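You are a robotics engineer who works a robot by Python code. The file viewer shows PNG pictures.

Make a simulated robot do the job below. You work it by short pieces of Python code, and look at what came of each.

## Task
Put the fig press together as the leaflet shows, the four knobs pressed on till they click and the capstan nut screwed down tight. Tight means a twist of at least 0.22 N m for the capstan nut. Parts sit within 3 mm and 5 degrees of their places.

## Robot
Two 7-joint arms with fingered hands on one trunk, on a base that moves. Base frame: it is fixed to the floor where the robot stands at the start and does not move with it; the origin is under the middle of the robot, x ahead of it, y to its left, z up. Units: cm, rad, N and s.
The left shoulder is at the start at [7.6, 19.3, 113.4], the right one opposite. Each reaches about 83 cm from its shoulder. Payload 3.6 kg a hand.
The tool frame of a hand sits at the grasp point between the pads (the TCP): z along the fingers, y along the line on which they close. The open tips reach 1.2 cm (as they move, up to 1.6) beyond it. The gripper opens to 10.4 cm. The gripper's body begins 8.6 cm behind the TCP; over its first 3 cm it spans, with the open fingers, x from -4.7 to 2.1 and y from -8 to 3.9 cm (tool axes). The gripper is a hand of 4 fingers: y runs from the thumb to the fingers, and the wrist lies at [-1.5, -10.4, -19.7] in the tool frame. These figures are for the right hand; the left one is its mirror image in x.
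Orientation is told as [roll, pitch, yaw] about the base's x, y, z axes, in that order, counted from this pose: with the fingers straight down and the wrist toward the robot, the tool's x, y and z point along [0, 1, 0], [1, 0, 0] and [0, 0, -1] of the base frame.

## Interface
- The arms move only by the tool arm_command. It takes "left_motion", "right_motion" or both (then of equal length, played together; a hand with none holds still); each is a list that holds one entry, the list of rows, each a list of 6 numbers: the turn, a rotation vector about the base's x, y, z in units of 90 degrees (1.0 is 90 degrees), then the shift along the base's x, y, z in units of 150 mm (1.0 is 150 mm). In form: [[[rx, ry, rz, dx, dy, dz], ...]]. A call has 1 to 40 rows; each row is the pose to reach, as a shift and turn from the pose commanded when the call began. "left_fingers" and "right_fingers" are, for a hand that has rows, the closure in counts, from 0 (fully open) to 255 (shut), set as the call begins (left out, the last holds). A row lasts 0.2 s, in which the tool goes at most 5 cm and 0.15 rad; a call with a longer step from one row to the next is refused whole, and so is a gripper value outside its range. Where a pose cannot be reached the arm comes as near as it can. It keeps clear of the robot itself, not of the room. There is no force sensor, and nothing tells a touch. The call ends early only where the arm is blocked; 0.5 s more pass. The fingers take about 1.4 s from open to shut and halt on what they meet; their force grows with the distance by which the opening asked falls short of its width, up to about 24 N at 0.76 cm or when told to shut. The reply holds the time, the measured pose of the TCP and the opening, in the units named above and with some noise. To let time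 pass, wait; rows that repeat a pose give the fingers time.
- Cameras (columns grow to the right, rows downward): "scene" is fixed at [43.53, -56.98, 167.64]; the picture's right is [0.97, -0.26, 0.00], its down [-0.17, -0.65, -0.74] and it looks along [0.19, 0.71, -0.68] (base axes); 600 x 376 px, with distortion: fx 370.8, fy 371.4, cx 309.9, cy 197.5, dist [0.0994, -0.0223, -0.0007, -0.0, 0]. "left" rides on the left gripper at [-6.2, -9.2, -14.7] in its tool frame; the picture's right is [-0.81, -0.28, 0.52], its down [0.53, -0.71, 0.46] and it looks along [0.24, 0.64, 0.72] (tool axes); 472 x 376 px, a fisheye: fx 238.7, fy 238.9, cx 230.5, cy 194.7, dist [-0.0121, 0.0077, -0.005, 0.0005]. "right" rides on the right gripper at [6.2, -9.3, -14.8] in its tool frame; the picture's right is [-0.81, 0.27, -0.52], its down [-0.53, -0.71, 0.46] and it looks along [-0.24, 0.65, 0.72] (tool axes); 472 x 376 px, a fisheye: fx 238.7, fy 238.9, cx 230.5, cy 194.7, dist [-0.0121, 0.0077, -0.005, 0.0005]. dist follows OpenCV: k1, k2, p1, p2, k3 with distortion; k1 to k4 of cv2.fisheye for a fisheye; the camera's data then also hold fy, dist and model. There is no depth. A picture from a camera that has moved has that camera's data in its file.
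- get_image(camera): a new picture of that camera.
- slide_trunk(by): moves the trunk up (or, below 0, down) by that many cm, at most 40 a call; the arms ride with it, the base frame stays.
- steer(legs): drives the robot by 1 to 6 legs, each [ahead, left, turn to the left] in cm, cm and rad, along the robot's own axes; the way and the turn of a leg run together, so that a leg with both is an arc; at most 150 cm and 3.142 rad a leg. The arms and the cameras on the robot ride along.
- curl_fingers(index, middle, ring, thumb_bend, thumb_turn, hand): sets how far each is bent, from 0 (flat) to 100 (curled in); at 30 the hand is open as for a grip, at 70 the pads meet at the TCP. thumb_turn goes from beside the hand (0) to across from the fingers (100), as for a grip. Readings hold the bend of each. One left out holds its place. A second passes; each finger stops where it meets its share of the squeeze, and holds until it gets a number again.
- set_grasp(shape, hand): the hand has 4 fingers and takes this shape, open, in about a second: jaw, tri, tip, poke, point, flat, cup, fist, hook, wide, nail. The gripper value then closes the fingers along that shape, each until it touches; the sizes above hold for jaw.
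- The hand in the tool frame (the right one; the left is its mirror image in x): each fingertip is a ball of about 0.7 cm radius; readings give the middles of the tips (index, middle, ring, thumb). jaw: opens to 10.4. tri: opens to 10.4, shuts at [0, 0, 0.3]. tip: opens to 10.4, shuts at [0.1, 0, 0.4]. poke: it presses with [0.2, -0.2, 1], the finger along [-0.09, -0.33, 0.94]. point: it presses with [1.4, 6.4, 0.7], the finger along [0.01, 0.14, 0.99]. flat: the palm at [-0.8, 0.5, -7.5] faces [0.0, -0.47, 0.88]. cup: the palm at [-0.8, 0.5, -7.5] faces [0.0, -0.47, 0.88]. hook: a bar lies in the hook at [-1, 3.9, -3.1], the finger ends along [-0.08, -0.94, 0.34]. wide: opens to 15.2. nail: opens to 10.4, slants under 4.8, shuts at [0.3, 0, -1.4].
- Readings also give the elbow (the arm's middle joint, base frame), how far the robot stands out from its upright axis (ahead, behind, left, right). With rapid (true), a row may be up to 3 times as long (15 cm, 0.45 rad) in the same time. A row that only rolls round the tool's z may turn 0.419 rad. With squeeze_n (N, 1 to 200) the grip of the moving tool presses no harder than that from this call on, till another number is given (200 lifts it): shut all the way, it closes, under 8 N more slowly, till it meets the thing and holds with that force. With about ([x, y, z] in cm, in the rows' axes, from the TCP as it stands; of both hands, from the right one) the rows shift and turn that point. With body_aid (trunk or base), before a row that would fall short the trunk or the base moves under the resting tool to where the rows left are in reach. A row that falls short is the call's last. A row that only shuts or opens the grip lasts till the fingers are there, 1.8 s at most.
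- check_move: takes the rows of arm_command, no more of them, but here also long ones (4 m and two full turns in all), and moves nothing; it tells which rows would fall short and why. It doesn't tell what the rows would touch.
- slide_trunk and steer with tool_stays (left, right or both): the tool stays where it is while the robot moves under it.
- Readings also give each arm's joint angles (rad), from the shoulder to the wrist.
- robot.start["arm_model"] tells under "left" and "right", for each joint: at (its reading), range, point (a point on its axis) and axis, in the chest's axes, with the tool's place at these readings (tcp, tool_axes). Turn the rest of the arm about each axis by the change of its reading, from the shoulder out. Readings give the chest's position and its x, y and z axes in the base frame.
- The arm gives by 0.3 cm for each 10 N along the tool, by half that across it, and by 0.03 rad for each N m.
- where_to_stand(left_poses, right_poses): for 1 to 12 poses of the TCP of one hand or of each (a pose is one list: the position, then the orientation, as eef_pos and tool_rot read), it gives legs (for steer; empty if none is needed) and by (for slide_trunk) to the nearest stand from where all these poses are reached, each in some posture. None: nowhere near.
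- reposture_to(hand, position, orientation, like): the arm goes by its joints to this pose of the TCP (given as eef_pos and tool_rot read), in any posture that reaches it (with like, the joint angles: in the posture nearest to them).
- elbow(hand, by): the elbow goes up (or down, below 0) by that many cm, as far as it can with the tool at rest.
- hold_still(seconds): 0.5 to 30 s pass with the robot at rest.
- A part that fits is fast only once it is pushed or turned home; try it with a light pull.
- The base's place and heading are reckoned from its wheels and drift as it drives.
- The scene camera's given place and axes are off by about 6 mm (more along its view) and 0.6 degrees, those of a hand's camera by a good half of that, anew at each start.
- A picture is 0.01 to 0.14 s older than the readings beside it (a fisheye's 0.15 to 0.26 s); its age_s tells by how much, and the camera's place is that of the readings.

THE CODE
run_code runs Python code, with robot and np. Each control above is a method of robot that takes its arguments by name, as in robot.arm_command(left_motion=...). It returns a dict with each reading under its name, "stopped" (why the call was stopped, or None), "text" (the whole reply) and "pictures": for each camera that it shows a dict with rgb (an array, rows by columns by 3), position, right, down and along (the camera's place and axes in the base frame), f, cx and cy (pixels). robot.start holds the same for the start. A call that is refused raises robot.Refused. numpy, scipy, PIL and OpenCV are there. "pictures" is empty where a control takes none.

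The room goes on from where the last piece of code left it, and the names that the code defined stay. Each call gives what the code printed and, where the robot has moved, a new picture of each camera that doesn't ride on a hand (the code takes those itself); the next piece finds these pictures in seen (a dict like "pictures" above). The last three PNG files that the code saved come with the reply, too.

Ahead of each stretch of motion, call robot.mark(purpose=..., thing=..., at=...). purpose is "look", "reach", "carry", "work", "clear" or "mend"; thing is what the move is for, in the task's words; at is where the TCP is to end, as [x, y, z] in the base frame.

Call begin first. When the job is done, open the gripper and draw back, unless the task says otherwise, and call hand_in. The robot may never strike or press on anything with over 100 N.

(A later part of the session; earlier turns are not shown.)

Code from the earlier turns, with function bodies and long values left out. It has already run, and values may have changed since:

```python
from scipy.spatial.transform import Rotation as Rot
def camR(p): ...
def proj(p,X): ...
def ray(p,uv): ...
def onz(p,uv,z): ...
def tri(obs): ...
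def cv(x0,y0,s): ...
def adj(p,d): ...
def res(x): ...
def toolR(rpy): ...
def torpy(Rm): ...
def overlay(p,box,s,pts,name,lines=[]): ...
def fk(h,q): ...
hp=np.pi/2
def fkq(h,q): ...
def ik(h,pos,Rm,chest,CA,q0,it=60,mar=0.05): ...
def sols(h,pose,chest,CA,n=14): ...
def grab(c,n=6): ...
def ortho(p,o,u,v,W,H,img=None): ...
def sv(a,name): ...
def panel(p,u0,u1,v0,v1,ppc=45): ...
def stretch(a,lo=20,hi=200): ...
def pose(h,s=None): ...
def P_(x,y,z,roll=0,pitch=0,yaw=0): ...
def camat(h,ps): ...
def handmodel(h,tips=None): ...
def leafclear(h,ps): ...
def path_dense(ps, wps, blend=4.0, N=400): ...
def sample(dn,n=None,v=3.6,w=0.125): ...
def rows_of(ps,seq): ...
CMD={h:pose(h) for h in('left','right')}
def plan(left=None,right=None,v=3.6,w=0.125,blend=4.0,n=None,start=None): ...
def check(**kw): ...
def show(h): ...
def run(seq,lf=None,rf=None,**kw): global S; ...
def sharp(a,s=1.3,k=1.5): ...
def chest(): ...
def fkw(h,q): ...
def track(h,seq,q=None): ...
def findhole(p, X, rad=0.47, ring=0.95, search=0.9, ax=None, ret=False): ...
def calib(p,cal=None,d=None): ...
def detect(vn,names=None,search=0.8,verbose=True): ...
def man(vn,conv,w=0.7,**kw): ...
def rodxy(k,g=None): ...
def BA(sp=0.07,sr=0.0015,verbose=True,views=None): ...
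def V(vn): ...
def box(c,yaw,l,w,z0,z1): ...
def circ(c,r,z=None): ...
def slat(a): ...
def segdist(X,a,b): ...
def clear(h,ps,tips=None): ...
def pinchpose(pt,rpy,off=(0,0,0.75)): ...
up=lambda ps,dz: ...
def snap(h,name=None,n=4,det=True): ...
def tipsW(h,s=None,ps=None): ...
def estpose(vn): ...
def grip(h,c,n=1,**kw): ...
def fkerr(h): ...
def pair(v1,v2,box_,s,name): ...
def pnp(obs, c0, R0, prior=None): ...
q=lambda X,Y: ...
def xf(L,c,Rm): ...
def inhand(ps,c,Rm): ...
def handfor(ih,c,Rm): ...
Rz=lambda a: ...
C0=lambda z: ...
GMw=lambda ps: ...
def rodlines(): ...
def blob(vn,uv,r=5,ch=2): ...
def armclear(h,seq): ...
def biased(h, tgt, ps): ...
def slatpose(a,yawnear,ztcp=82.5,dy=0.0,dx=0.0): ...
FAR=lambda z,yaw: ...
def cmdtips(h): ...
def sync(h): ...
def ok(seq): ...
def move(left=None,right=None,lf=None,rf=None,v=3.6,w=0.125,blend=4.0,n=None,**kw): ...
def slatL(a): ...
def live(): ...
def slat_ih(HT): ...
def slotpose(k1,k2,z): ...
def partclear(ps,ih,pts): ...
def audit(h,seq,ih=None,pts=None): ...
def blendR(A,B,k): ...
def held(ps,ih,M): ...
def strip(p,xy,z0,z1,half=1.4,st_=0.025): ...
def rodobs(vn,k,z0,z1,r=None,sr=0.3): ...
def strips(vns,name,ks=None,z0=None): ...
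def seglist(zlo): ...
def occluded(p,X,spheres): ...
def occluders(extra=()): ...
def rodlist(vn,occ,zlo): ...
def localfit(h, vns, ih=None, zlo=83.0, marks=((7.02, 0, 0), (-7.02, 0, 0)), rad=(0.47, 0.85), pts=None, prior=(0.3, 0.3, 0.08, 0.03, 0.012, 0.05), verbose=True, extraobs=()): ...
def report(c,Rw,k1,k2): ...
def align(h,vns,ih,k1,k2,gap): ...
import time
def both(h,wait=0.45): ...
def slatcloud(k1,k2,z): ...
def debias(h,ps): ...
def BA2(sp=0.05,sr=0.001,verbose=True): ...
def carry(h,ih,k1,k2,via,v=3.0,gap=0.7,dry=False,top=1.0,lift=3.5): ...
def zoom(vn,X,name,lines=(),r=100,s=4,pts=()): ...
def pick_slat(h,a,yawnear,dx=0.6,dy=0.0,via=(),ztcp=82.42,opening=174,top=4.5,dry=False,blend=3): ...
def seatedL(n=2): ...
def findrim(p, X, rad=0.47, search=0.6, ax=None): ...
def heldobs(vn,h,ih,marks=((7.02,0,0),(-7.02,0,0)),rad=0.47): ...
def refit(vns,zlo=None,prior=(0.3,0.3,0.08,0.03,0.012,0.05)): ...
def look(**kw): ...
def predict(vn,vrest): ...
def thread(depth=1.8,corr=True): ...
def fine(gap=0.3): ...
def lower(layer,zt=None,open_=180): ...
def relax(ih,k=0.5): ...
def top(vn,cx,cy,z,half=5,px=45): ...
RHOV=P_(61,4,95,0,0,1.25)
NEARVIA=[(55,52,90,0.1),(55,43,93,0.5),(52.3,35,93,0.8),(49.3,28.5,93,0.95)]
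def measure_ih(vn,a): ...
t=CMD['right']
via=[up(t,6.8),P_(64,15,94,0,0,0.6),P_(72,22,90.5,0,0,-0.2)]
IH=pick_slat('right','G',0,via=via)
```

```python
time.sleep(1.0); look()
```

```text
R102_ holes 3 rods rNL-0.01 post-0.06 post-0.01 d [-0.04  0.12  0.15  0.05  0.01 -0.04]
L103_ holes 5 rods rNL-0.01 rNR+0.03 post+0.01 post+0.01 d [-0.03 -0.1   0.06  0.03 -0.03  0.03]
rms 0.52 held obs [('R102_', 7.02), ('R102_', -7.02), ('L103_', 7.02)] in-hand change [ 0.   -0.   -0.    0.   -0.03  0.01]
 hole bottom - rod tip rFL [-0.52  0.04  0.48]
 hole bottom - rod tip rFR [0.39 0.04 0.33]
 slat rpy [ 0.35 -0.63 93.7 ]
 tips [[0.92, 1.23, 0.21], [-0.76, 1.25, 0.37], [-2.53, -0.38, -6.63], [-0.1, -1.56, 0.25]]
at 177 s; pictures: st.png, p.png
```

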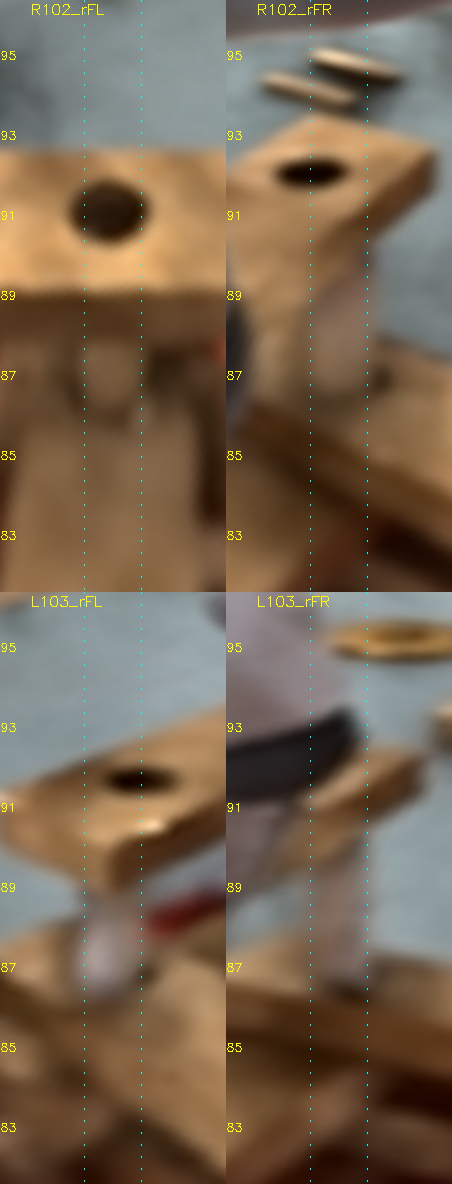

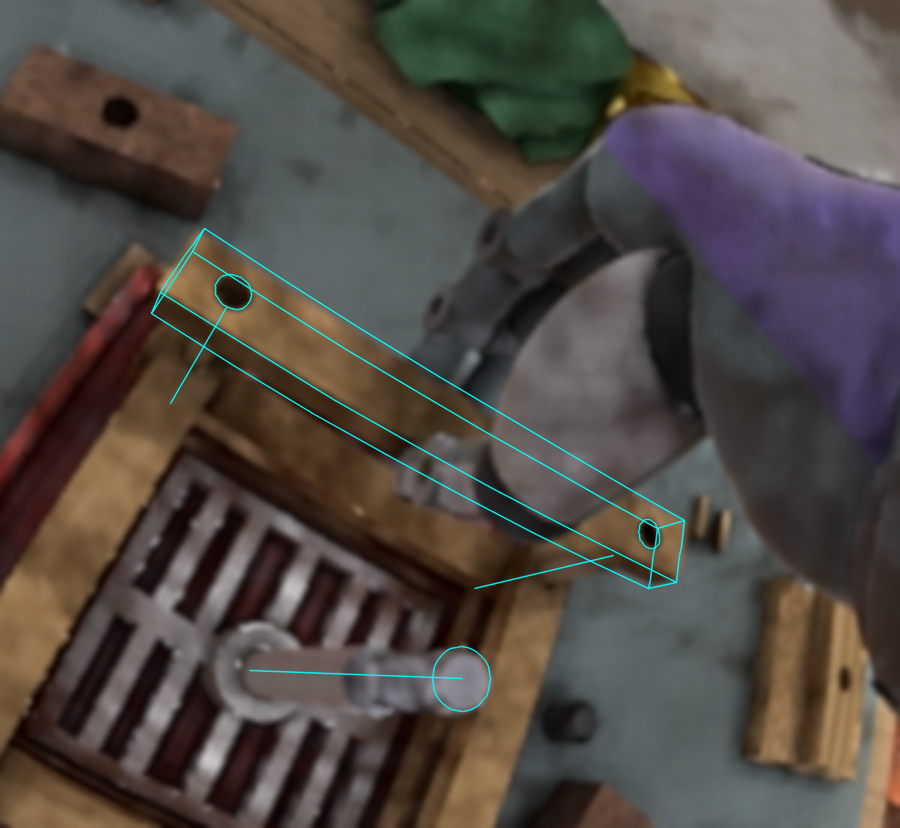

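```python
fine(0.3)
```

```text
corr [ 0.1  -0.03 -0.11]
right pos [62.06 25.69 92.01] rpy [-0.6 -0.1 -0.6] err [0.02 0.07 0.07] [ 0.17 -0.03  0.16] w 1.3 elbow [ 48.29  -4.34 114.11] q [ 1.61  0.45 -1.61  1.99  0.57 -1.54  1.59]
R104_ holes 5 rods post-0.01 post+0.01 d [ 0.09  0.07 -0.04  0.02 -0.01 -0.02]
L105_ holes 5 rods rNL+0.07 post-0.01 post-0.02 d [-0.01 -0.03  0.05  0.03 -0.02  0.01]
rms 0.49 held obs [('R104_', 7.02), ('R104_', -7.02), ('L105_', 7.02)] in-hand change [-0.03 -0.01 -0.03 -0.   -0.16 -0.55]
 hole bottom - rod tip rFL [0.18 0.04 0.38]
 hole bottom - rod tip rFR [0.12 0.01 0.3 ]
 slat rpy [ 0.12 -0.31 89.7 ]
 tips [[0.92, 1.23, 0.21], [-0.76, 1.25, 0.37], [-2.53, -0.38, -6.63], [-0.1, -1.56, 0.25]]
at 178 s; pictures: scene, st.png, p.png
```

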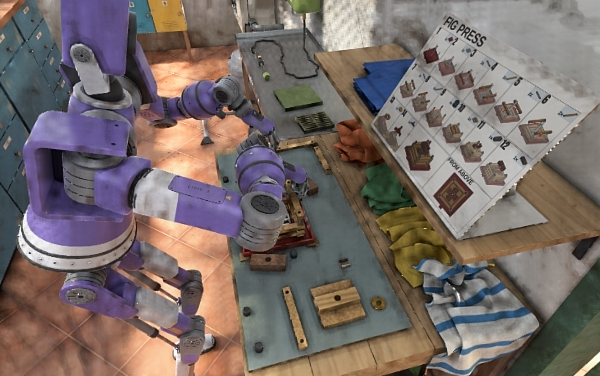

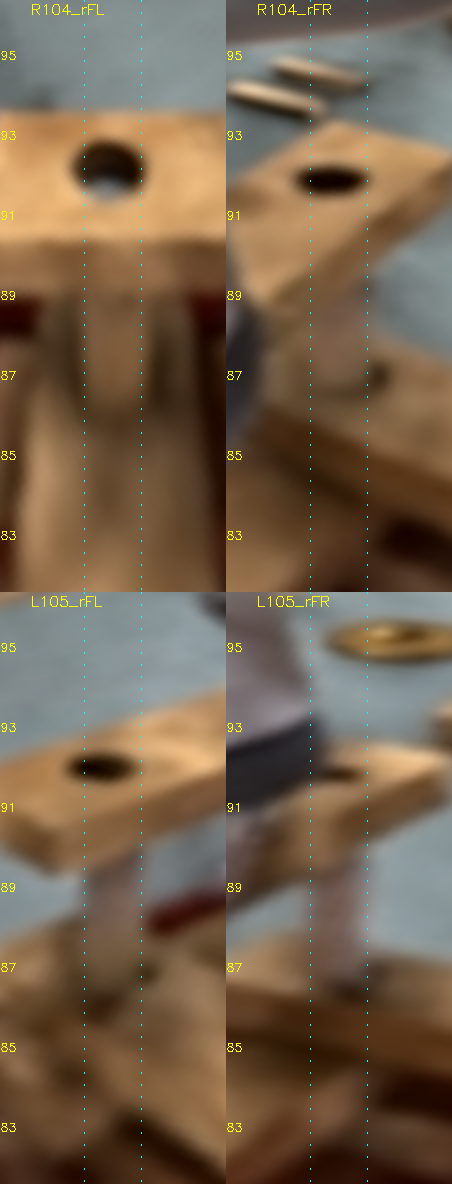

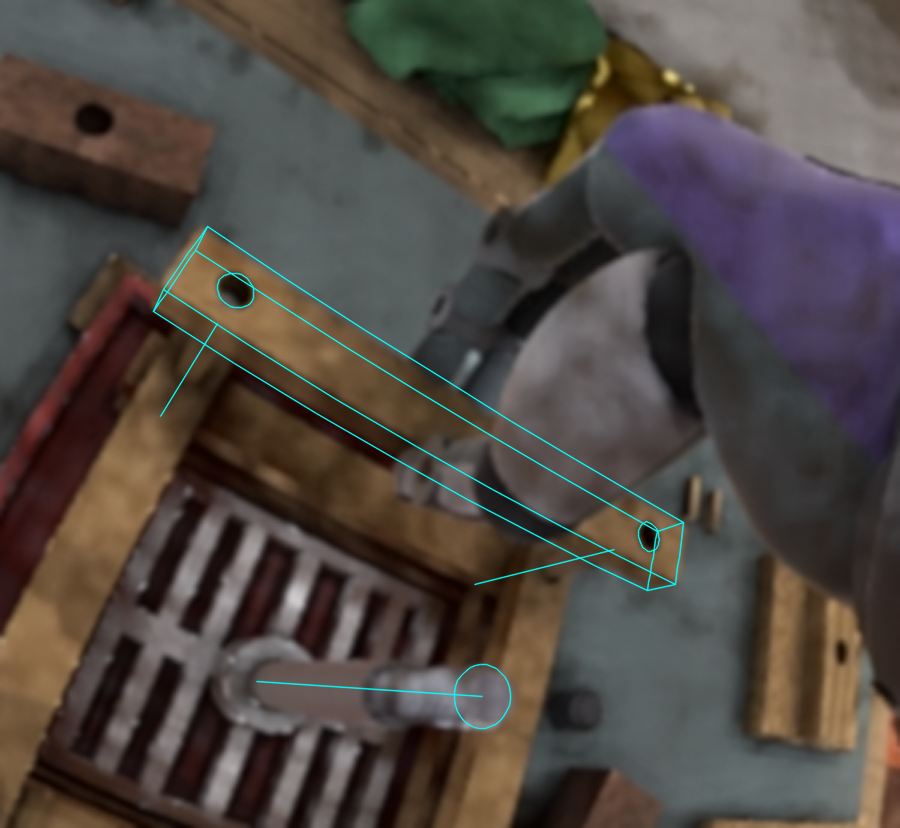

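```python
thread()
```

```text
corr [-0.16 -0.02 -0.22]
right pos [62.03 25.74 89.9 ] rpy [-0.9  0.1 -0.4] err [ 0.15  0.14 -0.02] [0.19 0.27 0.12] w 1.37 elbow [ 48.02  -3.66 113.01] q [ 1.57  0.44 -1.64  1.96  0.53 -1.51  1.59]
 tips [[0.82, 1.3, 0.35], [-1.17, 1.25, 0.39], [-2.53, -0.38, -6.63], [-0.1, -1.56, 0.25]] fk [0.11 0.3  0.13]
at 179 s; pictures: scene, p.png, o.png
```

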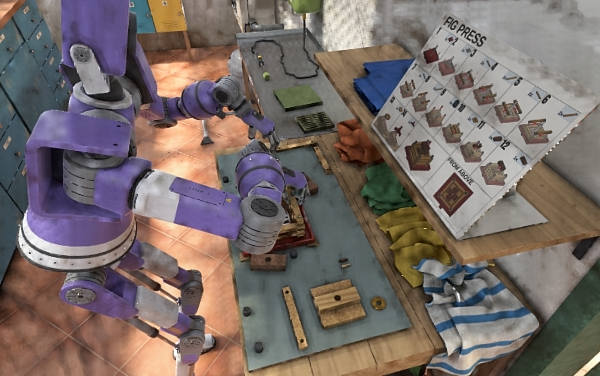

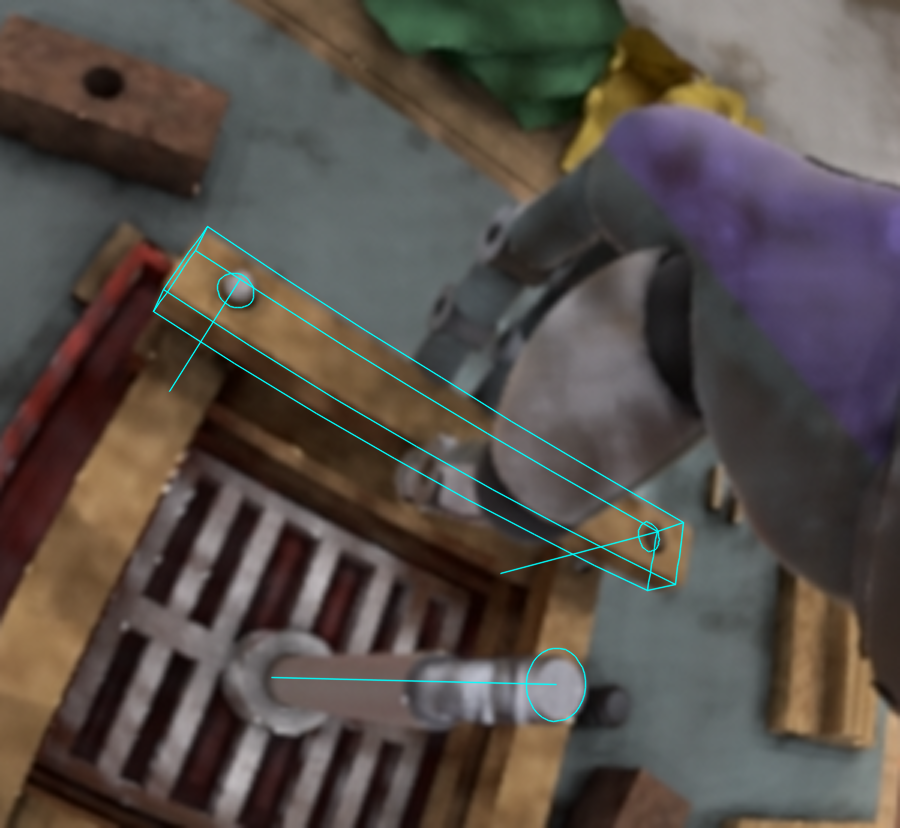

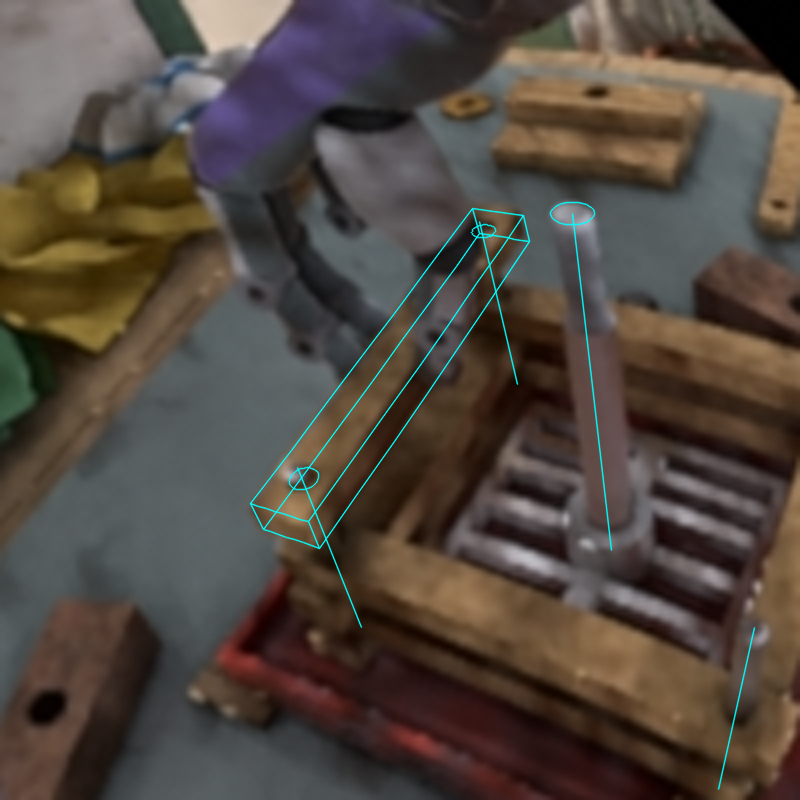

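```python
lower(5)
t=CMD['right']; seq=plan(right=[up(t,5.8),P_(66,17,95,0,0,0.4),RHOV]); audit('right',seq); assert ok(seq); run(seq)
ZLO=88.4
print(pick_slat('left','D',hp,via=[P_(66,60,92,0,0,0.9)],dry=True))
print(NEARVIA)
```

```text
right pos [61.75 25.66 88.3 ] rpy [-0.9  0.1 -0.5] err [-0.13  0.06 -0.08] [0.19 0.27 0.01] w 1.37 elbow [ 47.75  -3.95 112.6 ] q [ 1.55  0.44 -1.67  1.94  0.5  -1.48  1.61]
 tips [[0.82, 1.3, 0.35], [-1.17, 1.25, 0.39], [-2.53, -0.38, -6.63], [-0.1, -1.56, 0.25]] fk [-0.    0.15 -0.02]
right pos [61.68 25.56 88.28] rpy [-1.   0.1 -0.6] err [-0.2  -0.04 -0.1 ] [ 0.08  0.33 -0.11] w 2.9 elbow [ 47.75  -3.95 112.6 ] q [ 1.55  0.44 -1.67  1.94  0.5  -1.48  1.61]
right hand [2.6, 3.1, 4.8, 3.3, 3.6, 4.8, 5.3, 5.6, 6.5, 7.8, 9.4, 10.5, 11.1]
right pos [61.1   3.97 95.09] rpy [-0.2 -0.2 71.6] err [ 0.1  -0.03  0.09] [ 0.16 -0.24 -0.  ] w 2.89 elbow [ 34.83 -20.99 120.72] q [ 1.74  1.18 -1.62  1.8   1.91 -0.86 -0.83]
left hand [14.3, 15.2, 16.4, 17.8, 19.1, 20.5, 20.5, 20.1, 19.9, 20.1, 20.6, 21.3, 22.1, 22.8, 22.8, 23.2, 24.0, 23.4, 22.8, 22.4, 22.2]
True
[(55, 52, 90, 0.1), (55, 43, 93, 0.5), (52.3, 35, 93, 0.8), (49.3, 28.5, 93, 0.95)]
at 185 s; pictures: scene
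```

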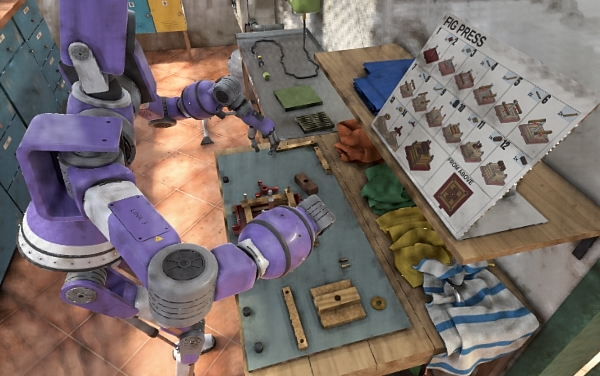

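```python
IH=pick_slat('left','D',hp,via=[P_(66,60,92,0,0,0.9)])
DV_=[(65,57,90,.4),(56.5,44,93,.85),(52.3,35,93,1.0),(49.3,28.5,93,1.0)]
carry('left',relax(IH),'rNL','rNR',via=DV_,top=0.5,dry=True)
```

```text
left hand [14.3, 15.2, 16.4, 17.8, 19.1, 20.5, 20.5, 20.1, 19.9, 20.1, 20.6, 21.3, 22.1, 22.8, 22.8, 23.2, 24.0, 23.4, 22.8, 22.4, 22.2]
left pos [72.9  65.84 82.45] rpy [-0.2 -0.1 93.9] err [-0.01  0.09  0.02] [ 0.13 -0.22 -0.06] w 3.25 elbow [ 43.25  53.19 103.46] q [ 1.11  0.27 -0.16  0.89 -0.35 -1.62  1.57]
 tips [[-0.9, 2.46, 0.45], [0.76, 2.44, 0.37], [2.48, -0.71, -5.73], [-0.07, -2.38, 0.3]]
left pos [72.86 65.83 82.42] rpy [-0.2 -0.1 93.9] err [-0.05  0.08 -0.01] [ 0.13 -0.16 -0.06] w 1.19 elbow [ 43.25  53.19 103.46] q [ 1.11  0.27 -0.16  0.89 -0.35 -1.62  1.57]
 tips [[-0.86, 1.31, 0.44], [0.82, 1.27, 0.3], [2.54, -0.6, -6.24], [0.02, -1.64, 0.27]]
L108_ holes 1 rods  d [-0.06  0.09  0.02  0.03  0.02  0.01]
rms 0.44 held obs [] in-hand change 
 holes [(array([ 0.13, -0.14,  0.  ]), 0.97), (array([0.1 , 0.04, 0.  ]), 0.98)]
est-cmd [ 0.07  0.18 -0.1 ]
 in tool [array([ 7.59, -0.34, -0.03]), array([-6.4 , -0.12,  0.02])] 13.988081235409805
left hand [22.9, 23.0, 21.7, 20.8, 20.2, 19.0, 17.6, 16.5, 15.8, 15.7, 14.7, 14.0, 12.1, 9.9, 8.1, 5.1, 2.5, 1.9, 1.2, 1.6, 1.8, 1.8, 1.8]
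left part [31.4, 31.2, 30.5, 29.2, 27.3, 24.7, 21.8, 18.7, 15.5, 12.5, 9.7, 7.4, 5.8, 4.3, 5.3, 2.9, 1.4, 1.5, 1.1, 1.0, 0.6, 0.5, 0.5]
q4 [0.94, 1.11, 1.31, 1.47, 1.61, 1.74, 1.86, 1.96, 2.05, 2.14, 2.21, 2.28, 2.34, 2.4, 2.43, 2.46, 2.46, 2.45, 2.42, 2.38, 2.36, 2.36, 2.36]
[47.9  24.4  92.34] [-0.24 -0.   -0.47] True
at 191 s; pictures: scene, p.png
```

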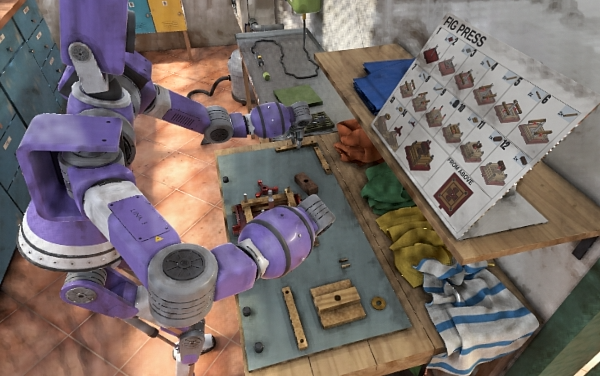

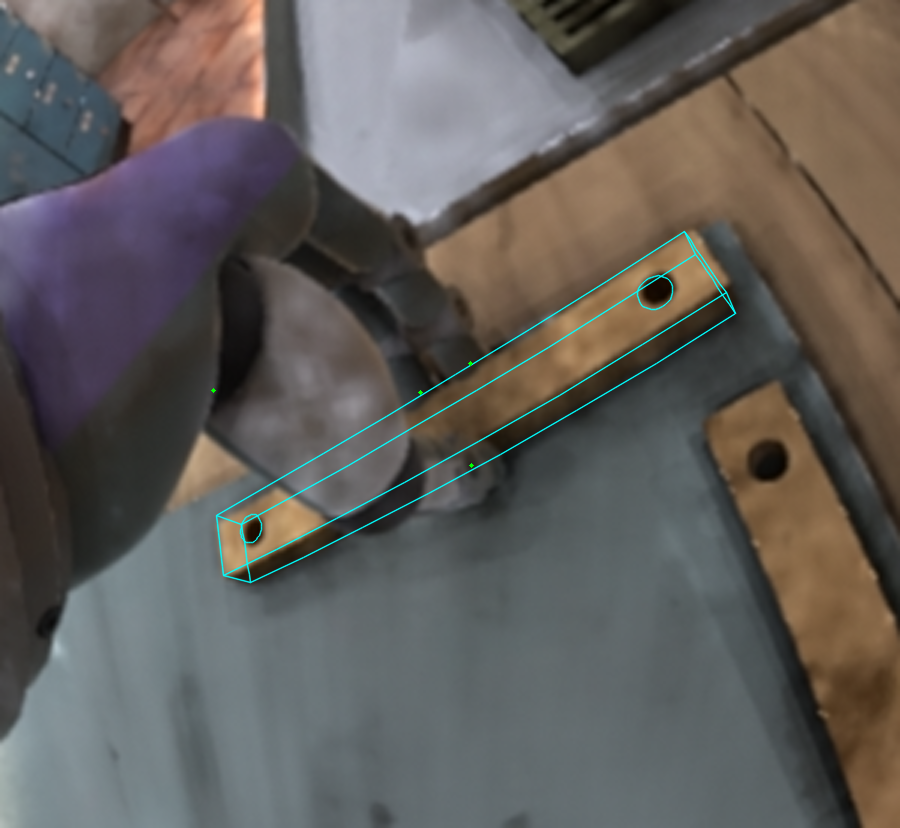

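```python
DV_=[(65,57,90,.4),(56.5,44,93,.9),(52.3,35,93,1.08),(49.3,28.5,93,1.04)]
carry('left',relax(IH),'rNL','rNR',via=DV_,top=0.5)
```

```text
Traceback (most recent call last):
  File "code105", line 2, in <module>
    carry('left',relax(IH),'rNL','rNR',via=DV_,top=0.5)
    ~~~~~^^^^^^^^^^^^^^^^^^^^^^^^^^^^^^^^^^^^^^^^^^^^^^
  File "code60", line 4, in carry
    wp=[up(p0,lift)]+[(np.array(x[:3],float),blendR(p0[1],tg[1],x[3])) for x in via]+[up(tg,top),up(tg,0.15)]
                                             ~~~~~~^^^^^^^^^^^^^^^^^^
  File "code50", line 12, in blendR
    def blendR(A,B,k): return Slerp([0,1],Rot.from_matrix([A,B]))(k).as_matrix()
                              ~~~~~~~~~~~~~~~~~~~~~~~~~~~~~~~~~~~^^^
ValueError: Interpolation times must be within the range [0, 1], both inclusive.
at 191 s; pictures: none, as the robot has not moved
```

```python
def blendR(A,B,k): return Rot.from_rotvec(k*Rot.from_matrix(B@A.T).as_rotvec()).as_matrix()@A
carry('left',relax(IH),'rNL','rNR',via=DV_,top=0.5)
```

```text
left hand [22.9, 23.0, 21.7, 20.8, 20.2, 19.1, 17.7, 16.7, 16.0, 15.8, 15.4, 14.6, 13.4, 11.6, 9.6, 7.8, 5.1, 2.5, 1.8, 1.2, 1.6, 1.8, 1.8, 1.8]
left part [31.4, 31.2, 30.5, 29.3, 27.4, 24.9, 22.1, 19.1, 16.2, 13.5, 10.8, 8.5, 6.9, 5.4, 4.7, 5.2, 2.9, 2.3, 1.6, 1.1, 0.9, 0.6, 0.5, 0.5]
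q4 [0.94, 1.11, 1.3, 1.47, 1.61, 1.74, 1.85, 1.95, 2.03, 2.11, 2.18, 2.25, 2.31, 2.36, 2.41, 2.44, 2.46, 2.47, 2.46, 2.43, 2.39, 2.36, 2.36, 2.36]
[47.9  24.4  92.34] [-0.24 -0.   -0.47] True
left pos [47.65 24.34 92.31] rpy [-0.4  0.1 -0.5] err [-0.25 -0.06 -0.03] [-0.17  0.06 -0.04] w 1.18 elbow [29.32 46.86 93.64] q [ 0.59  0.13 -0.99  2.37 -0.3  -2.    0.84]
L109_ holes 3 rods rFR-0.03 d [-0.06 -0.13  0.13 -0.04  0.01 -0.06]
R110_ holes 3 rods post+0.01 d [ 0.05 -0.03 -0.04 -0.01 -0.06 -0.05]
rms 0.52 held obs [('L109_', 7.02), ('L109_', -7.02), ('R110_', 7.02), ('R110_', -7.02)] in-hand change [-0.04  0.    0.04  0.04  1.09 -0.98]
 hole bottom - rod tip rNL [ 0.18 -0.2   0.53]
 hole bottom - rod tip rNR [-0.08 -0.23  0.86]
 slat rpy [ 0.39  1.34 88.91]
 tips [[-0.86, 1.31, 0.44], [0.82, 1.27, 0.3], [2.43, -0.49, -6.59], [-0.02, -1.5, 0.4]]
at 196 s; pictures: scene, st.png, p.png
```

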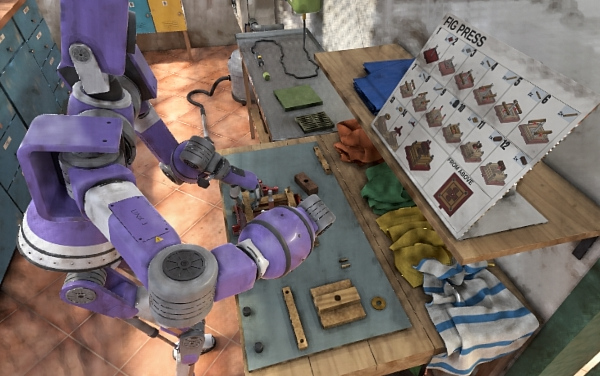

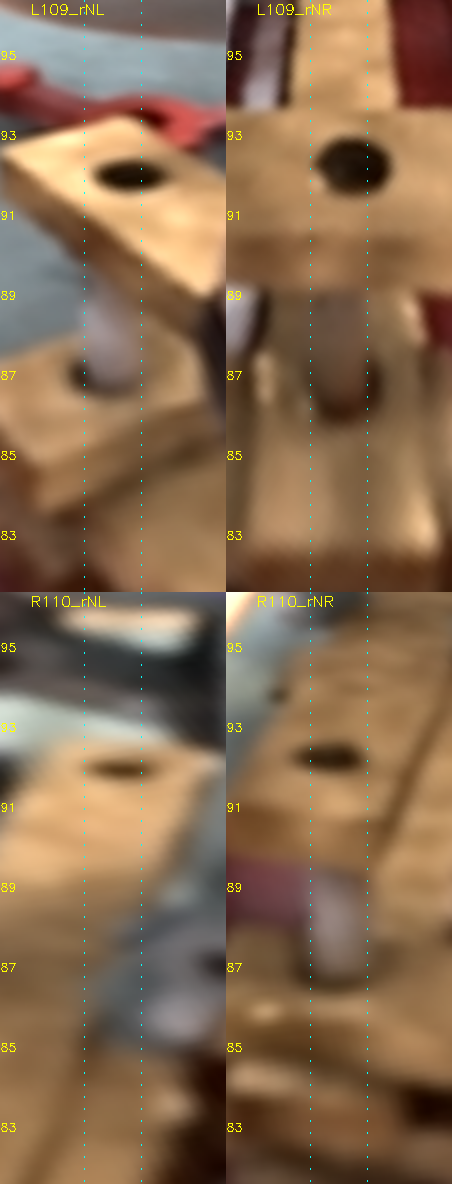

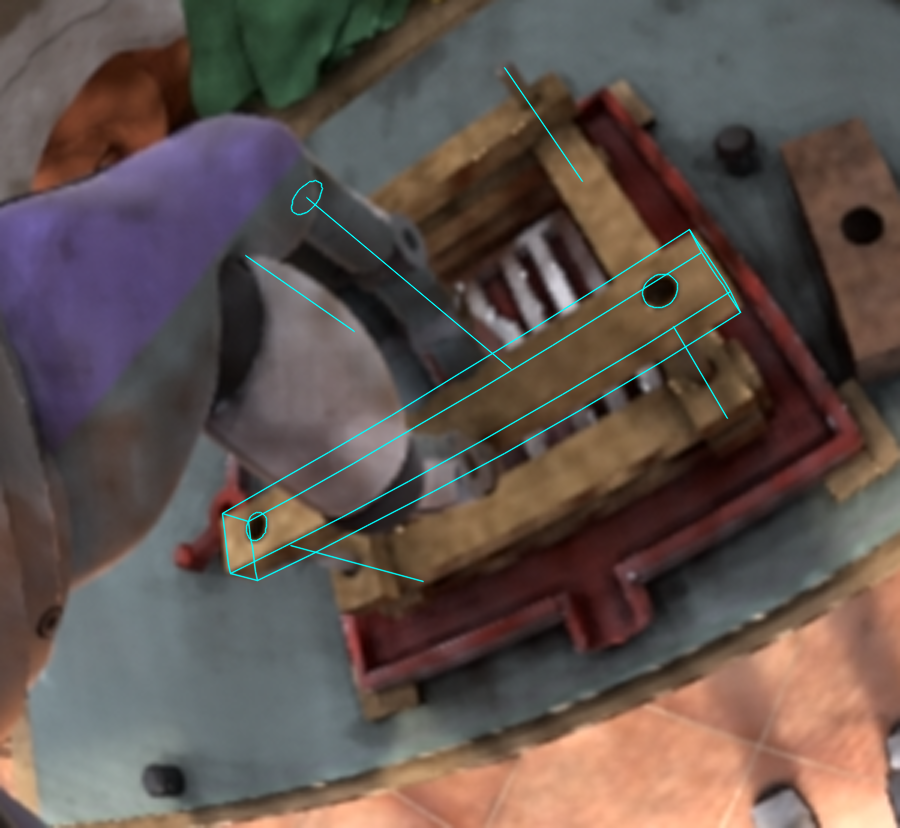

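```python
fine()
```

```text
corr [-0.05  0.19 -0.41]
left pos [48.02 24.56 91.93] rpy [ 1.  -0.2  0.6] err [ 0.16 -0.03  0.  ] [-0.13  0.23 -0.02] w 1.18 elbow [29.36 47.09 93.72] q [ 0.6   0.13 -1.01  2.35 -0.33 -2.01  0.85]
L111_ holes 2 rods rFR-0.02 d [-0.07  0.06  0.03  0.04  0.03  0.03]
R112_ holes 3 rods post+0.02 d [ 0.05 -0.03 -0.01  0.01 -0.07 -0.06]
rms 0.44 held obs [('L111_', 7.02), ('L111_', -7.02), ('R112_', 7.02), ('R112_', -7.02)] in-hand change [ 0.05  0.02 -0.04 -0.    0.24  0.11]
 hole bottom - rod tip rNL [0.09 0.15 0.23]
 hole bottom - rod tip rNR [0.1  0.11 0.28]
 slat rpy [-0.04  0.22 90.02]
 tips [[-0.86, 1.31, 0.44], [0.82, 1.27, 0.3], [2.43, -0.49, -6.59], [-0.02, -1.5, 0.4]]
at 196 s; pictures: scene, st.png, p.png
```

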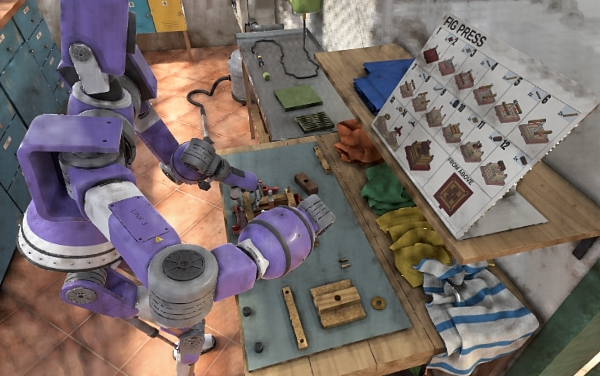

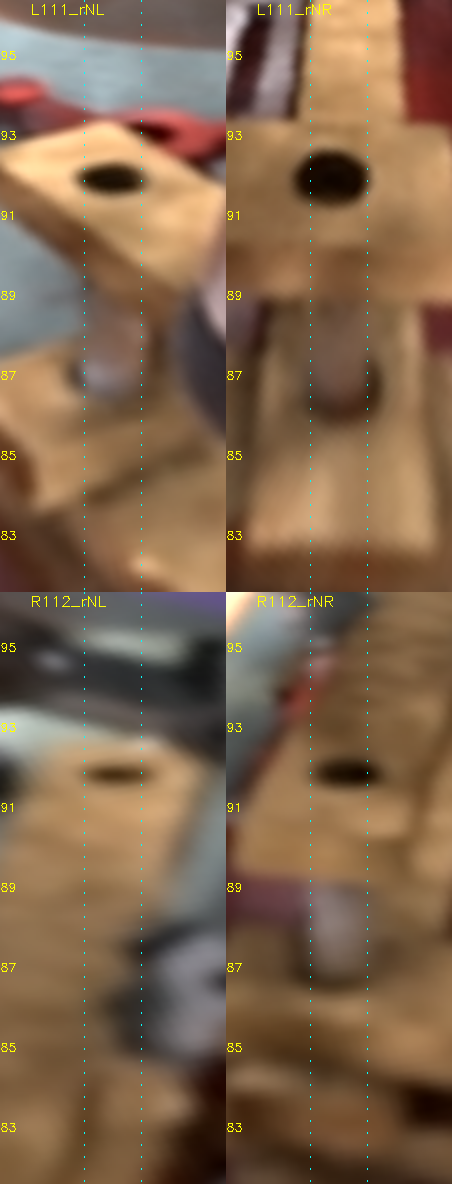

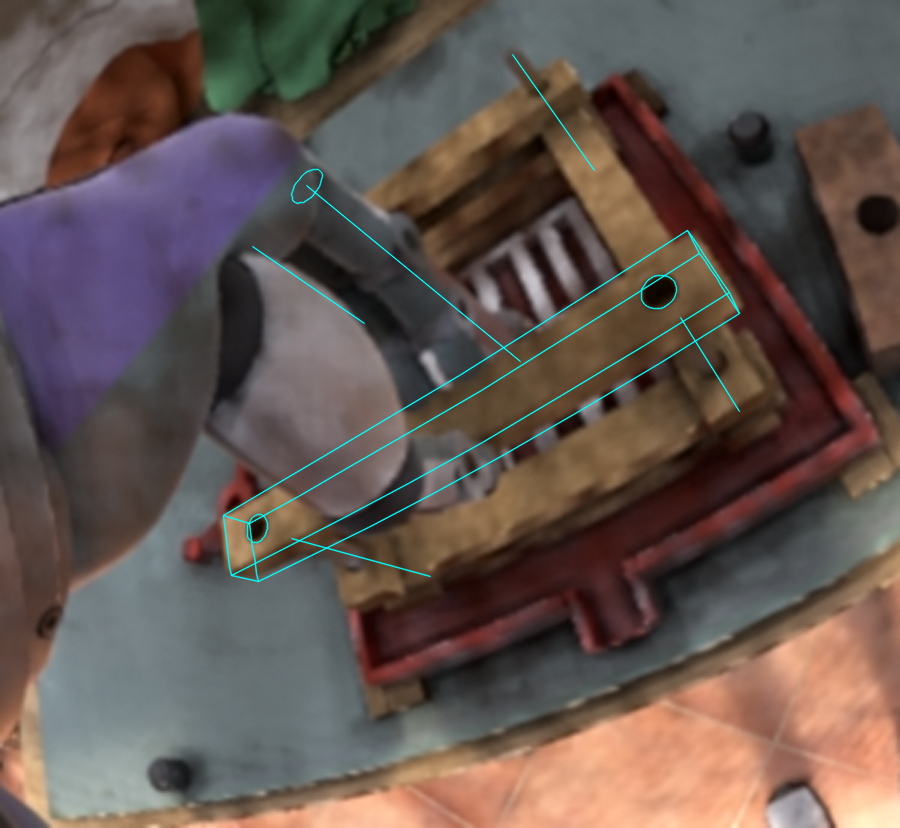

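```python
thread()
```

```text
corr [-0.09 -0.13 -0.14]
left pos [47.95 24.37 90.01] rpy [ 1.  -0.2  0.5] err [ 0.19 -0.08  0.02] [-0.35  0.19 -0.03] w 1.18 elbow [28.02 47.74 93.46] q [ 0.56  0.15 -1.02  2.31 -0.34 -1.94  0.87]
 tips [[-0.86, 1.31, 0.44], [0.82, 1.27, 0.3], [2.43, -0.49, -6.59], [-0.02, -1.5, 0.4]] fk [ 0.05 -0.11  0.03]
at 198 s; pictures: scene, p.png, o.png
```

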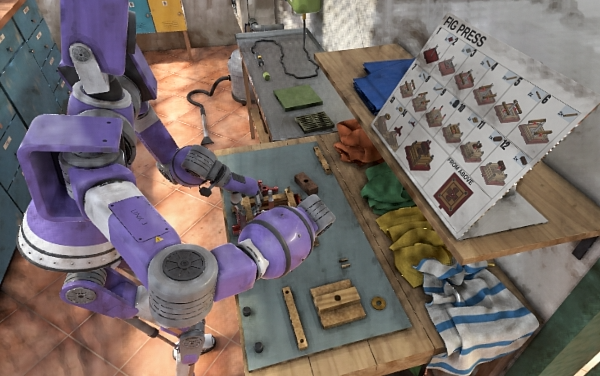

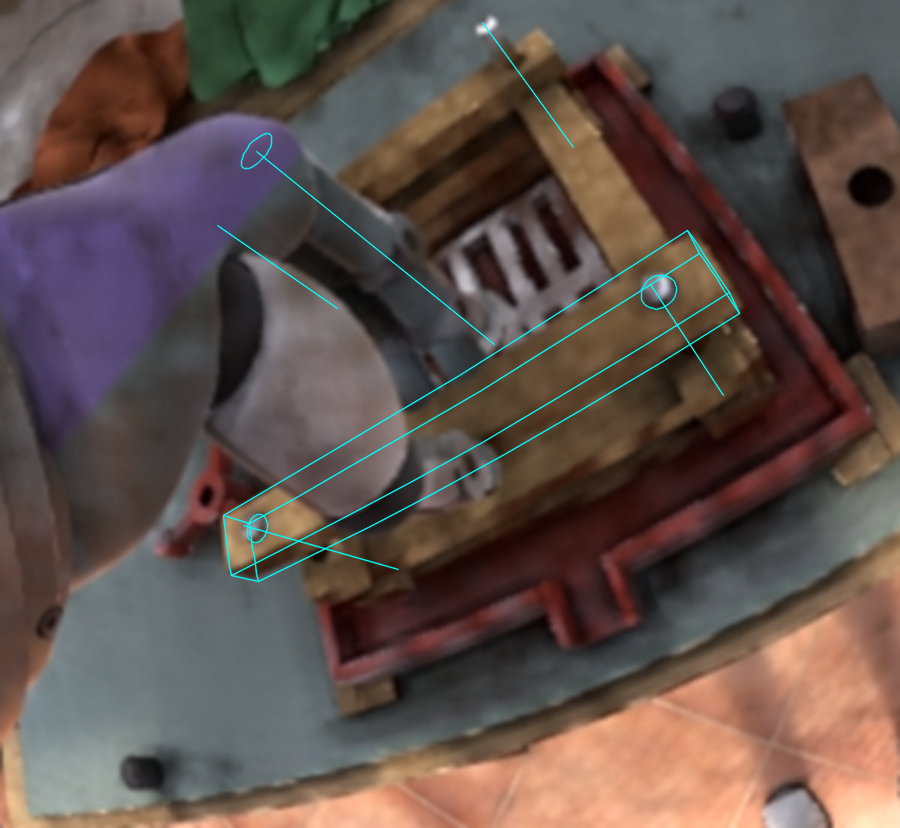

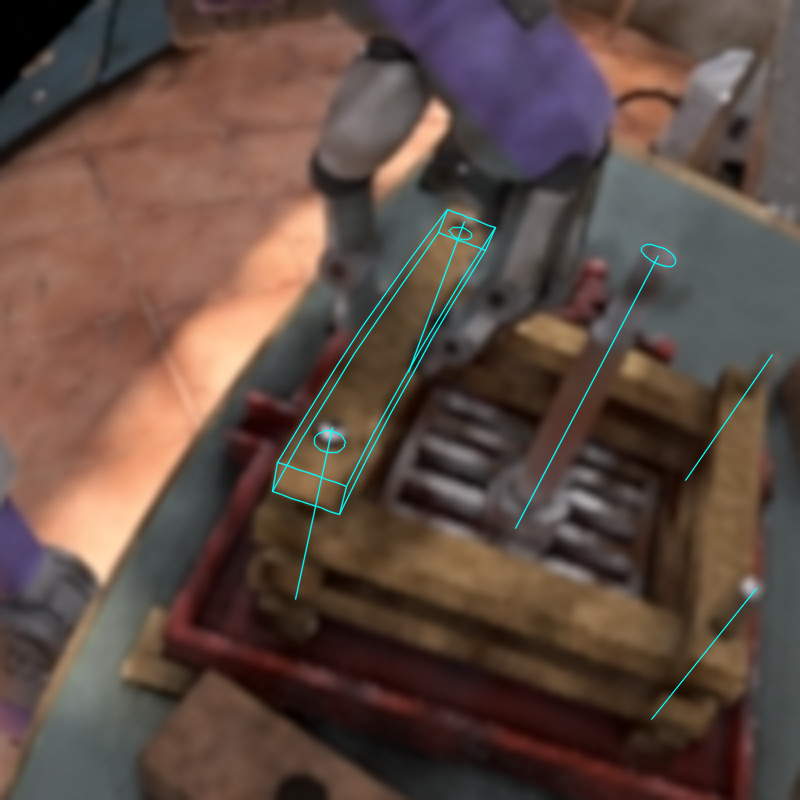

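```python
lower(5)
t=CMD['left']
via=[up(t,4.6),P_(49.5,29,92.8),P_(52.3,35,92.6),P_(59,43,91.5)]
assert pick_slat('left','E',0,via=via,dry=True)
IH=pick_slat('left','E',0,via=via)
carry('left',relax(IH),'rFL','rNL',via=[(72,47,92,.3),(60,37.5,93.7,.88)],dry=True)
```

```text
left pos [47.84 24.37 88.35] rpy [ 1.  -0.3  0.5] err [ 0.08 -0.08  0.08] [-0.35  0.07 -0.03] w 1.18 elbow [27.43 48.37 93.68] q [ 0.53  0.18 -1.03  2.29 -0.35 -1.87  0.9 ]
 tips [[-0.86, 1.31, 0.44], [0.89, 1.32, 0.44], [2.43, -0.49, -6.59], [-0.02, -1.5, 0.4]] fk [0.05 0.06 0.02]
left pos [47.8  24.38 88.35] rpy [ 1.  -0.2  0.5] err [ 0.04 -0.07  0.08] [-0.35  0.19 -0.03] w 3.0 elbow [27.43 48.37 93.68] q [ 0.53  0.18 -1.03  2.29 -0.35 -1.87  0.9 ]
left hand [1.5, 1.3, 1.3, 1.1, 2.7, 5.7, 6.5, 8.2, 10.1, 12.3, 14.1, 14.2, 14.8, 15.9, 17.5, 17.2, 16.6, 16.3, 16.0]
left hand [1.5, 1.3, 1.3, 1.1, 2.7, 5.7, 6.5, 8.2, 10.1, 12.3, 14.1, 14.2, 14.8, 15.9, 17.5, 17.2, 16.6, 16.3, 16.0]
left pos [79.99 53.32 82.55] rpy [ 0.   0.  -0.2] err [0.07 0.01 0.12] [ 0.    0.   -0.19] w 3.21 elbow [ 40.98  56.17 102.01] q [ 1.01  0.38 -0.31  1.1   0.43 -1.02  0.1 ]
 tips [[-0.89, 2.34, 0.43], [0.82, 2.25, 0.44], [2.5, -0.75, -5.52], [0.01, -2.49, 0.28]]
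left pos [79.97 53.3  82.54] rpy [ 0.   0.  -0.2] err [ 0.05 -0.01  0.11] [ 0.    0.   -0.19] w 1.53 elbow [ 40.5   56.15 101.68] q [ 1.01  0.38 -0.31  1.1   0.43 -1.02  0.1 ]
 tips [[-0.75, 1.43, 0.41], [0.97, 1.31, 0.27], [2.48, -0.7, -6.31], [-0.01, -1.42, 0.23]]
L115_ holes 1 rods  d [-0.07 -0.08  0.03 -0.03  0.02 -0.01]
rms 0.41 held obs [] in-hand change 
 holes [(array([-0.31, -0.07,  0.  ]), 0.96), (array([ 0.17, -0.12,  0.  ]), 0.98)]
est-cmd [ 0.04 -0.28 -0.09]
 in tool [array([ 7.84, -0.4 , -0.03]), array([-6.21,  0.18,  0.03])] 14.064895713626882
left hand [16.7, 17.3, 17.1, 17.4, 18.0, 15.9, 13.8, 11.8, 9.9, 8.1, 6.5, 5.2, 4.3, 3.5, 3.8, 2.4, 1.9, 1.9, 1.9]
left part [21.6, 20.2, 17.2, 14.3, 11.7, 9.5, 7.7, 5.9, 4.8, 4.7, 5.3, 5.4, 5.0, 3.6, 1.6, 1.4, 0.6, 0.5, 0.5]
q4 [1.15, 1.26, 1.39, 1.5, 1.59, 1.66, 1.7, 1.73, 1.76, 1.79, 1.81, 1.83, 1.86, 1.91, 1.98, 2.02, 2.02, 2.02, 2.02]
[53.87 32.04 92.34] [ -0.25  -0.01 -91.22] True
at 206 s; pictures: scene, p.png
```

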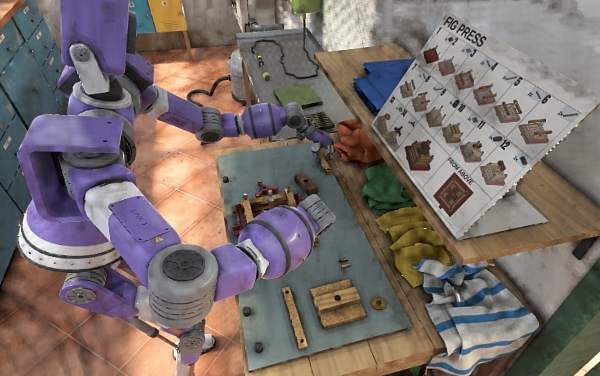

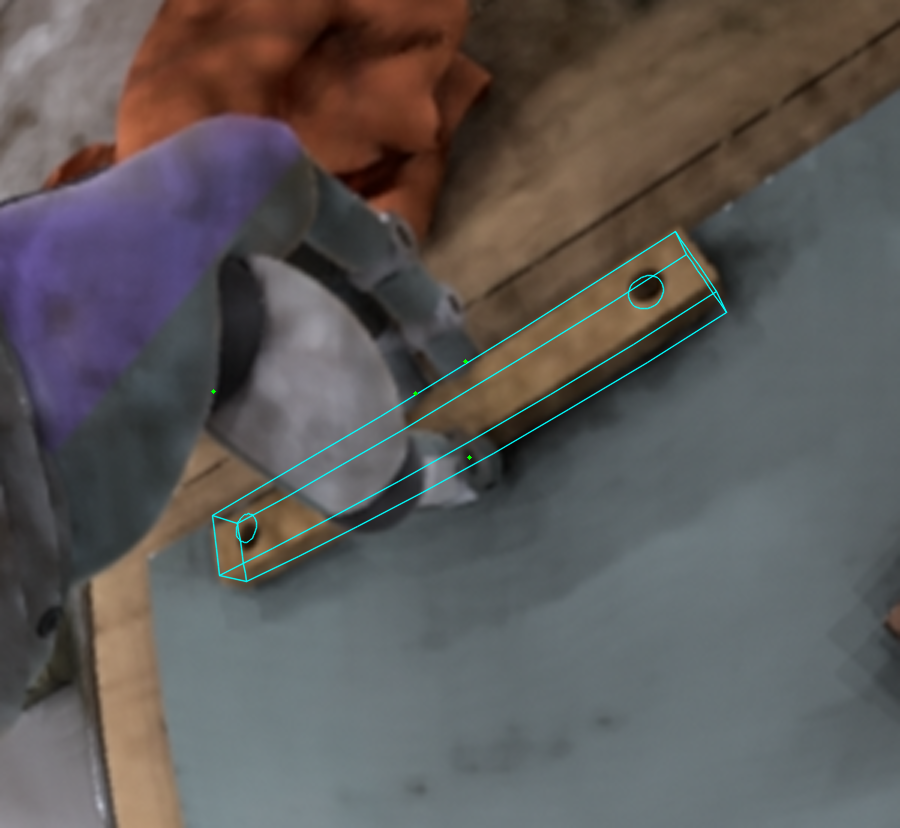

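```python
carry('left',relax(IH),'rFL','rNL',via=[(72,47,92,.3),(60,37.5,93.7,.88)])
```

```text
left hand [16.7, 17.3, 17.1, 17.4, 18.0, 15.9, 13.8, 11.8, 9.9, 8.1, 6.5, 5.2, 4.3, 3.5, 3.8, 2.4, 1.9, 1.9, 1.9]
left part [21.6, 20.2, 17.2, 14.3, 11.7, 9.5, 7.7, 5.9, 4.8, 4.7, 5.3, 5.4, 5.0, 3.6, 1.6, 1.4, 0.6, 0.5, 0.5]
q4 [1.15, 1.26, 1.39, 1.5, 1.59, 1.66, 1.7, 1.73, 1.76, 1.79, 1.81, 1.83, 1.86, 1.91, 1.98, 2.02, 2.02, 2.02, 2.02]
[53.87 32.04 92.34] [ -0.25  -0.01 -91.22] True
left pos [53.74 32.1  92.54] rpy [ -0.3   0.3 -91. ] err [-0.13  0.06  0.2 ] [0.29 0.09 0.17] w 1.53 elbow [ 35.69  59.41 100.2 ] q [ 0.85  0.53 -0.55  2.02  1.23 -1.58 -0.68]
  rim -7.02 [295.62 196.99] 3.7 (array([294.61, 196.89]), 0.7883694767951965)
L116_ holes 3 rods  d [-0.1  -0.05  0.06 -0.02  0.02  0.  ]
R117_ holes 3 rods post+0.01 d [ 0.05 -0.   -0.04 -0.04 -0.04 -0.04]
rms 0.69 held obs [('L116_', -7.02), ('L116_', 7.02), ('L116_', -7.02), ('R117_', 7.02)] in-hand change [ 0.05  0.04  0.08 -0.   -0.76 -0.16]
 hole bottom - rod tip rFL [-0.1   0.    0.95]
 hole bottom - rod tip rNL [-0.14  0.05  0.81]
 slat rpy [ 0.32 -0.57 -0.2 ]
 tips [[-0.75, 1.43, 0.41], [0.96, 1.5, 0.3], [2.57, -0.35, -6.64], [0.07, -1.41, 0.15]]
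at 210 s; pictures: scene, st.png, p.png
```

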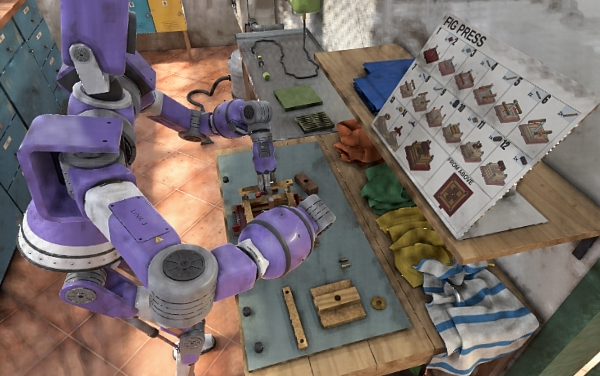

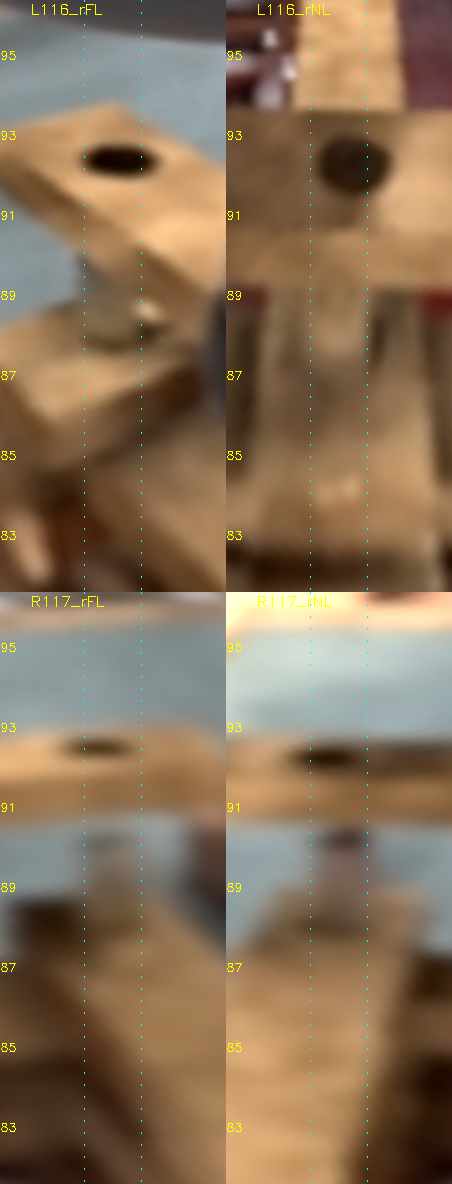

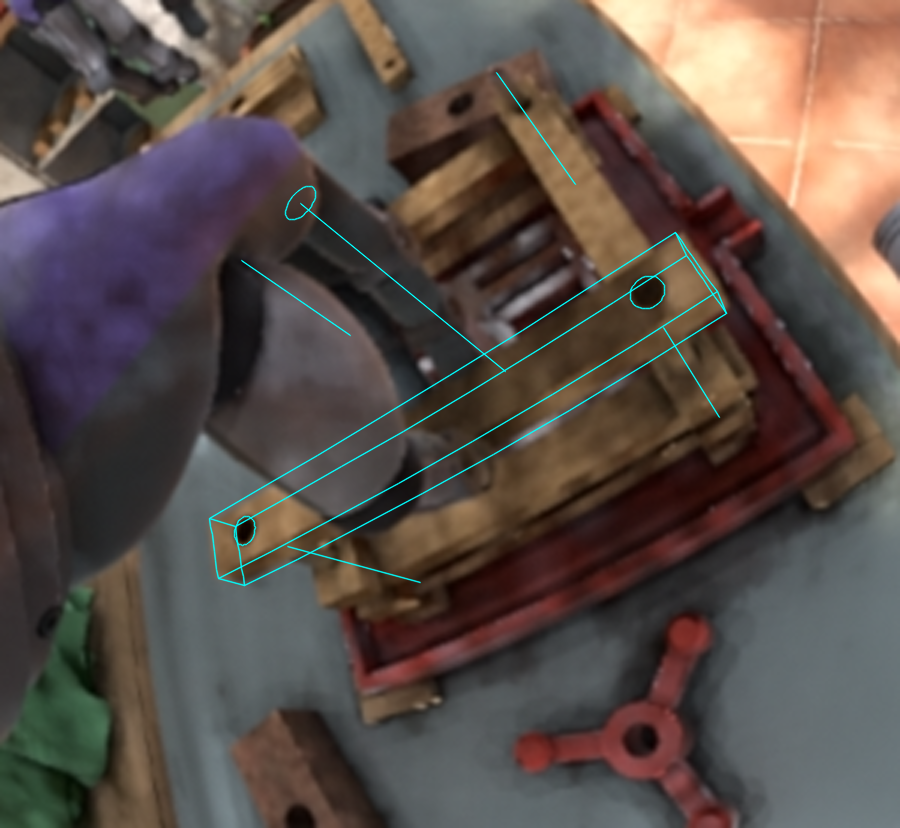

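```python
fine()
```

```text
corr [ 0.13 -0.02 -0.57]
left pos [54.06 32.06 91.85] rpy [ -1.   -0.1 -91.1] err [0.06 0.04 0.08] [ 0.28  0.15 -0.05] w 1.53 elbow [ 35.42  59.57 100.1 ] q [ 0.84  0.52 -0.55  1.99  1.24 -1.58 -0.7 ]
L118_ holes 3 rods  d [-0.16 -0.05 -0.07  0.01  0.08 -0.05]
R119_ holes 3 rods post+0.02 d [ 0.06 -0.01  0.03  0.01 -0.06 -0.04]
rms 0.49 held obs [('L118_', 7.02), ('L118_', -7.02)] in-hand change [-0.09  0.01  0.02  0.   -0.18  0.16]
 hole bottom - rod tip rFL [-0.05  0.01  0.2 ]
 hole bottom - rod tip rNL [-0.08  0.    0.2 ]
 slat rpy [ 0.04 -0.02 -0.01]
 tips [[-0.75, 1.43, 0.41], [0.96, 1.5, 0.3], [2.57, -0.35, -6.64], [0.07, -1.41, 0.15]]
at 210 s; pictures: scene, st.png, p.png
```

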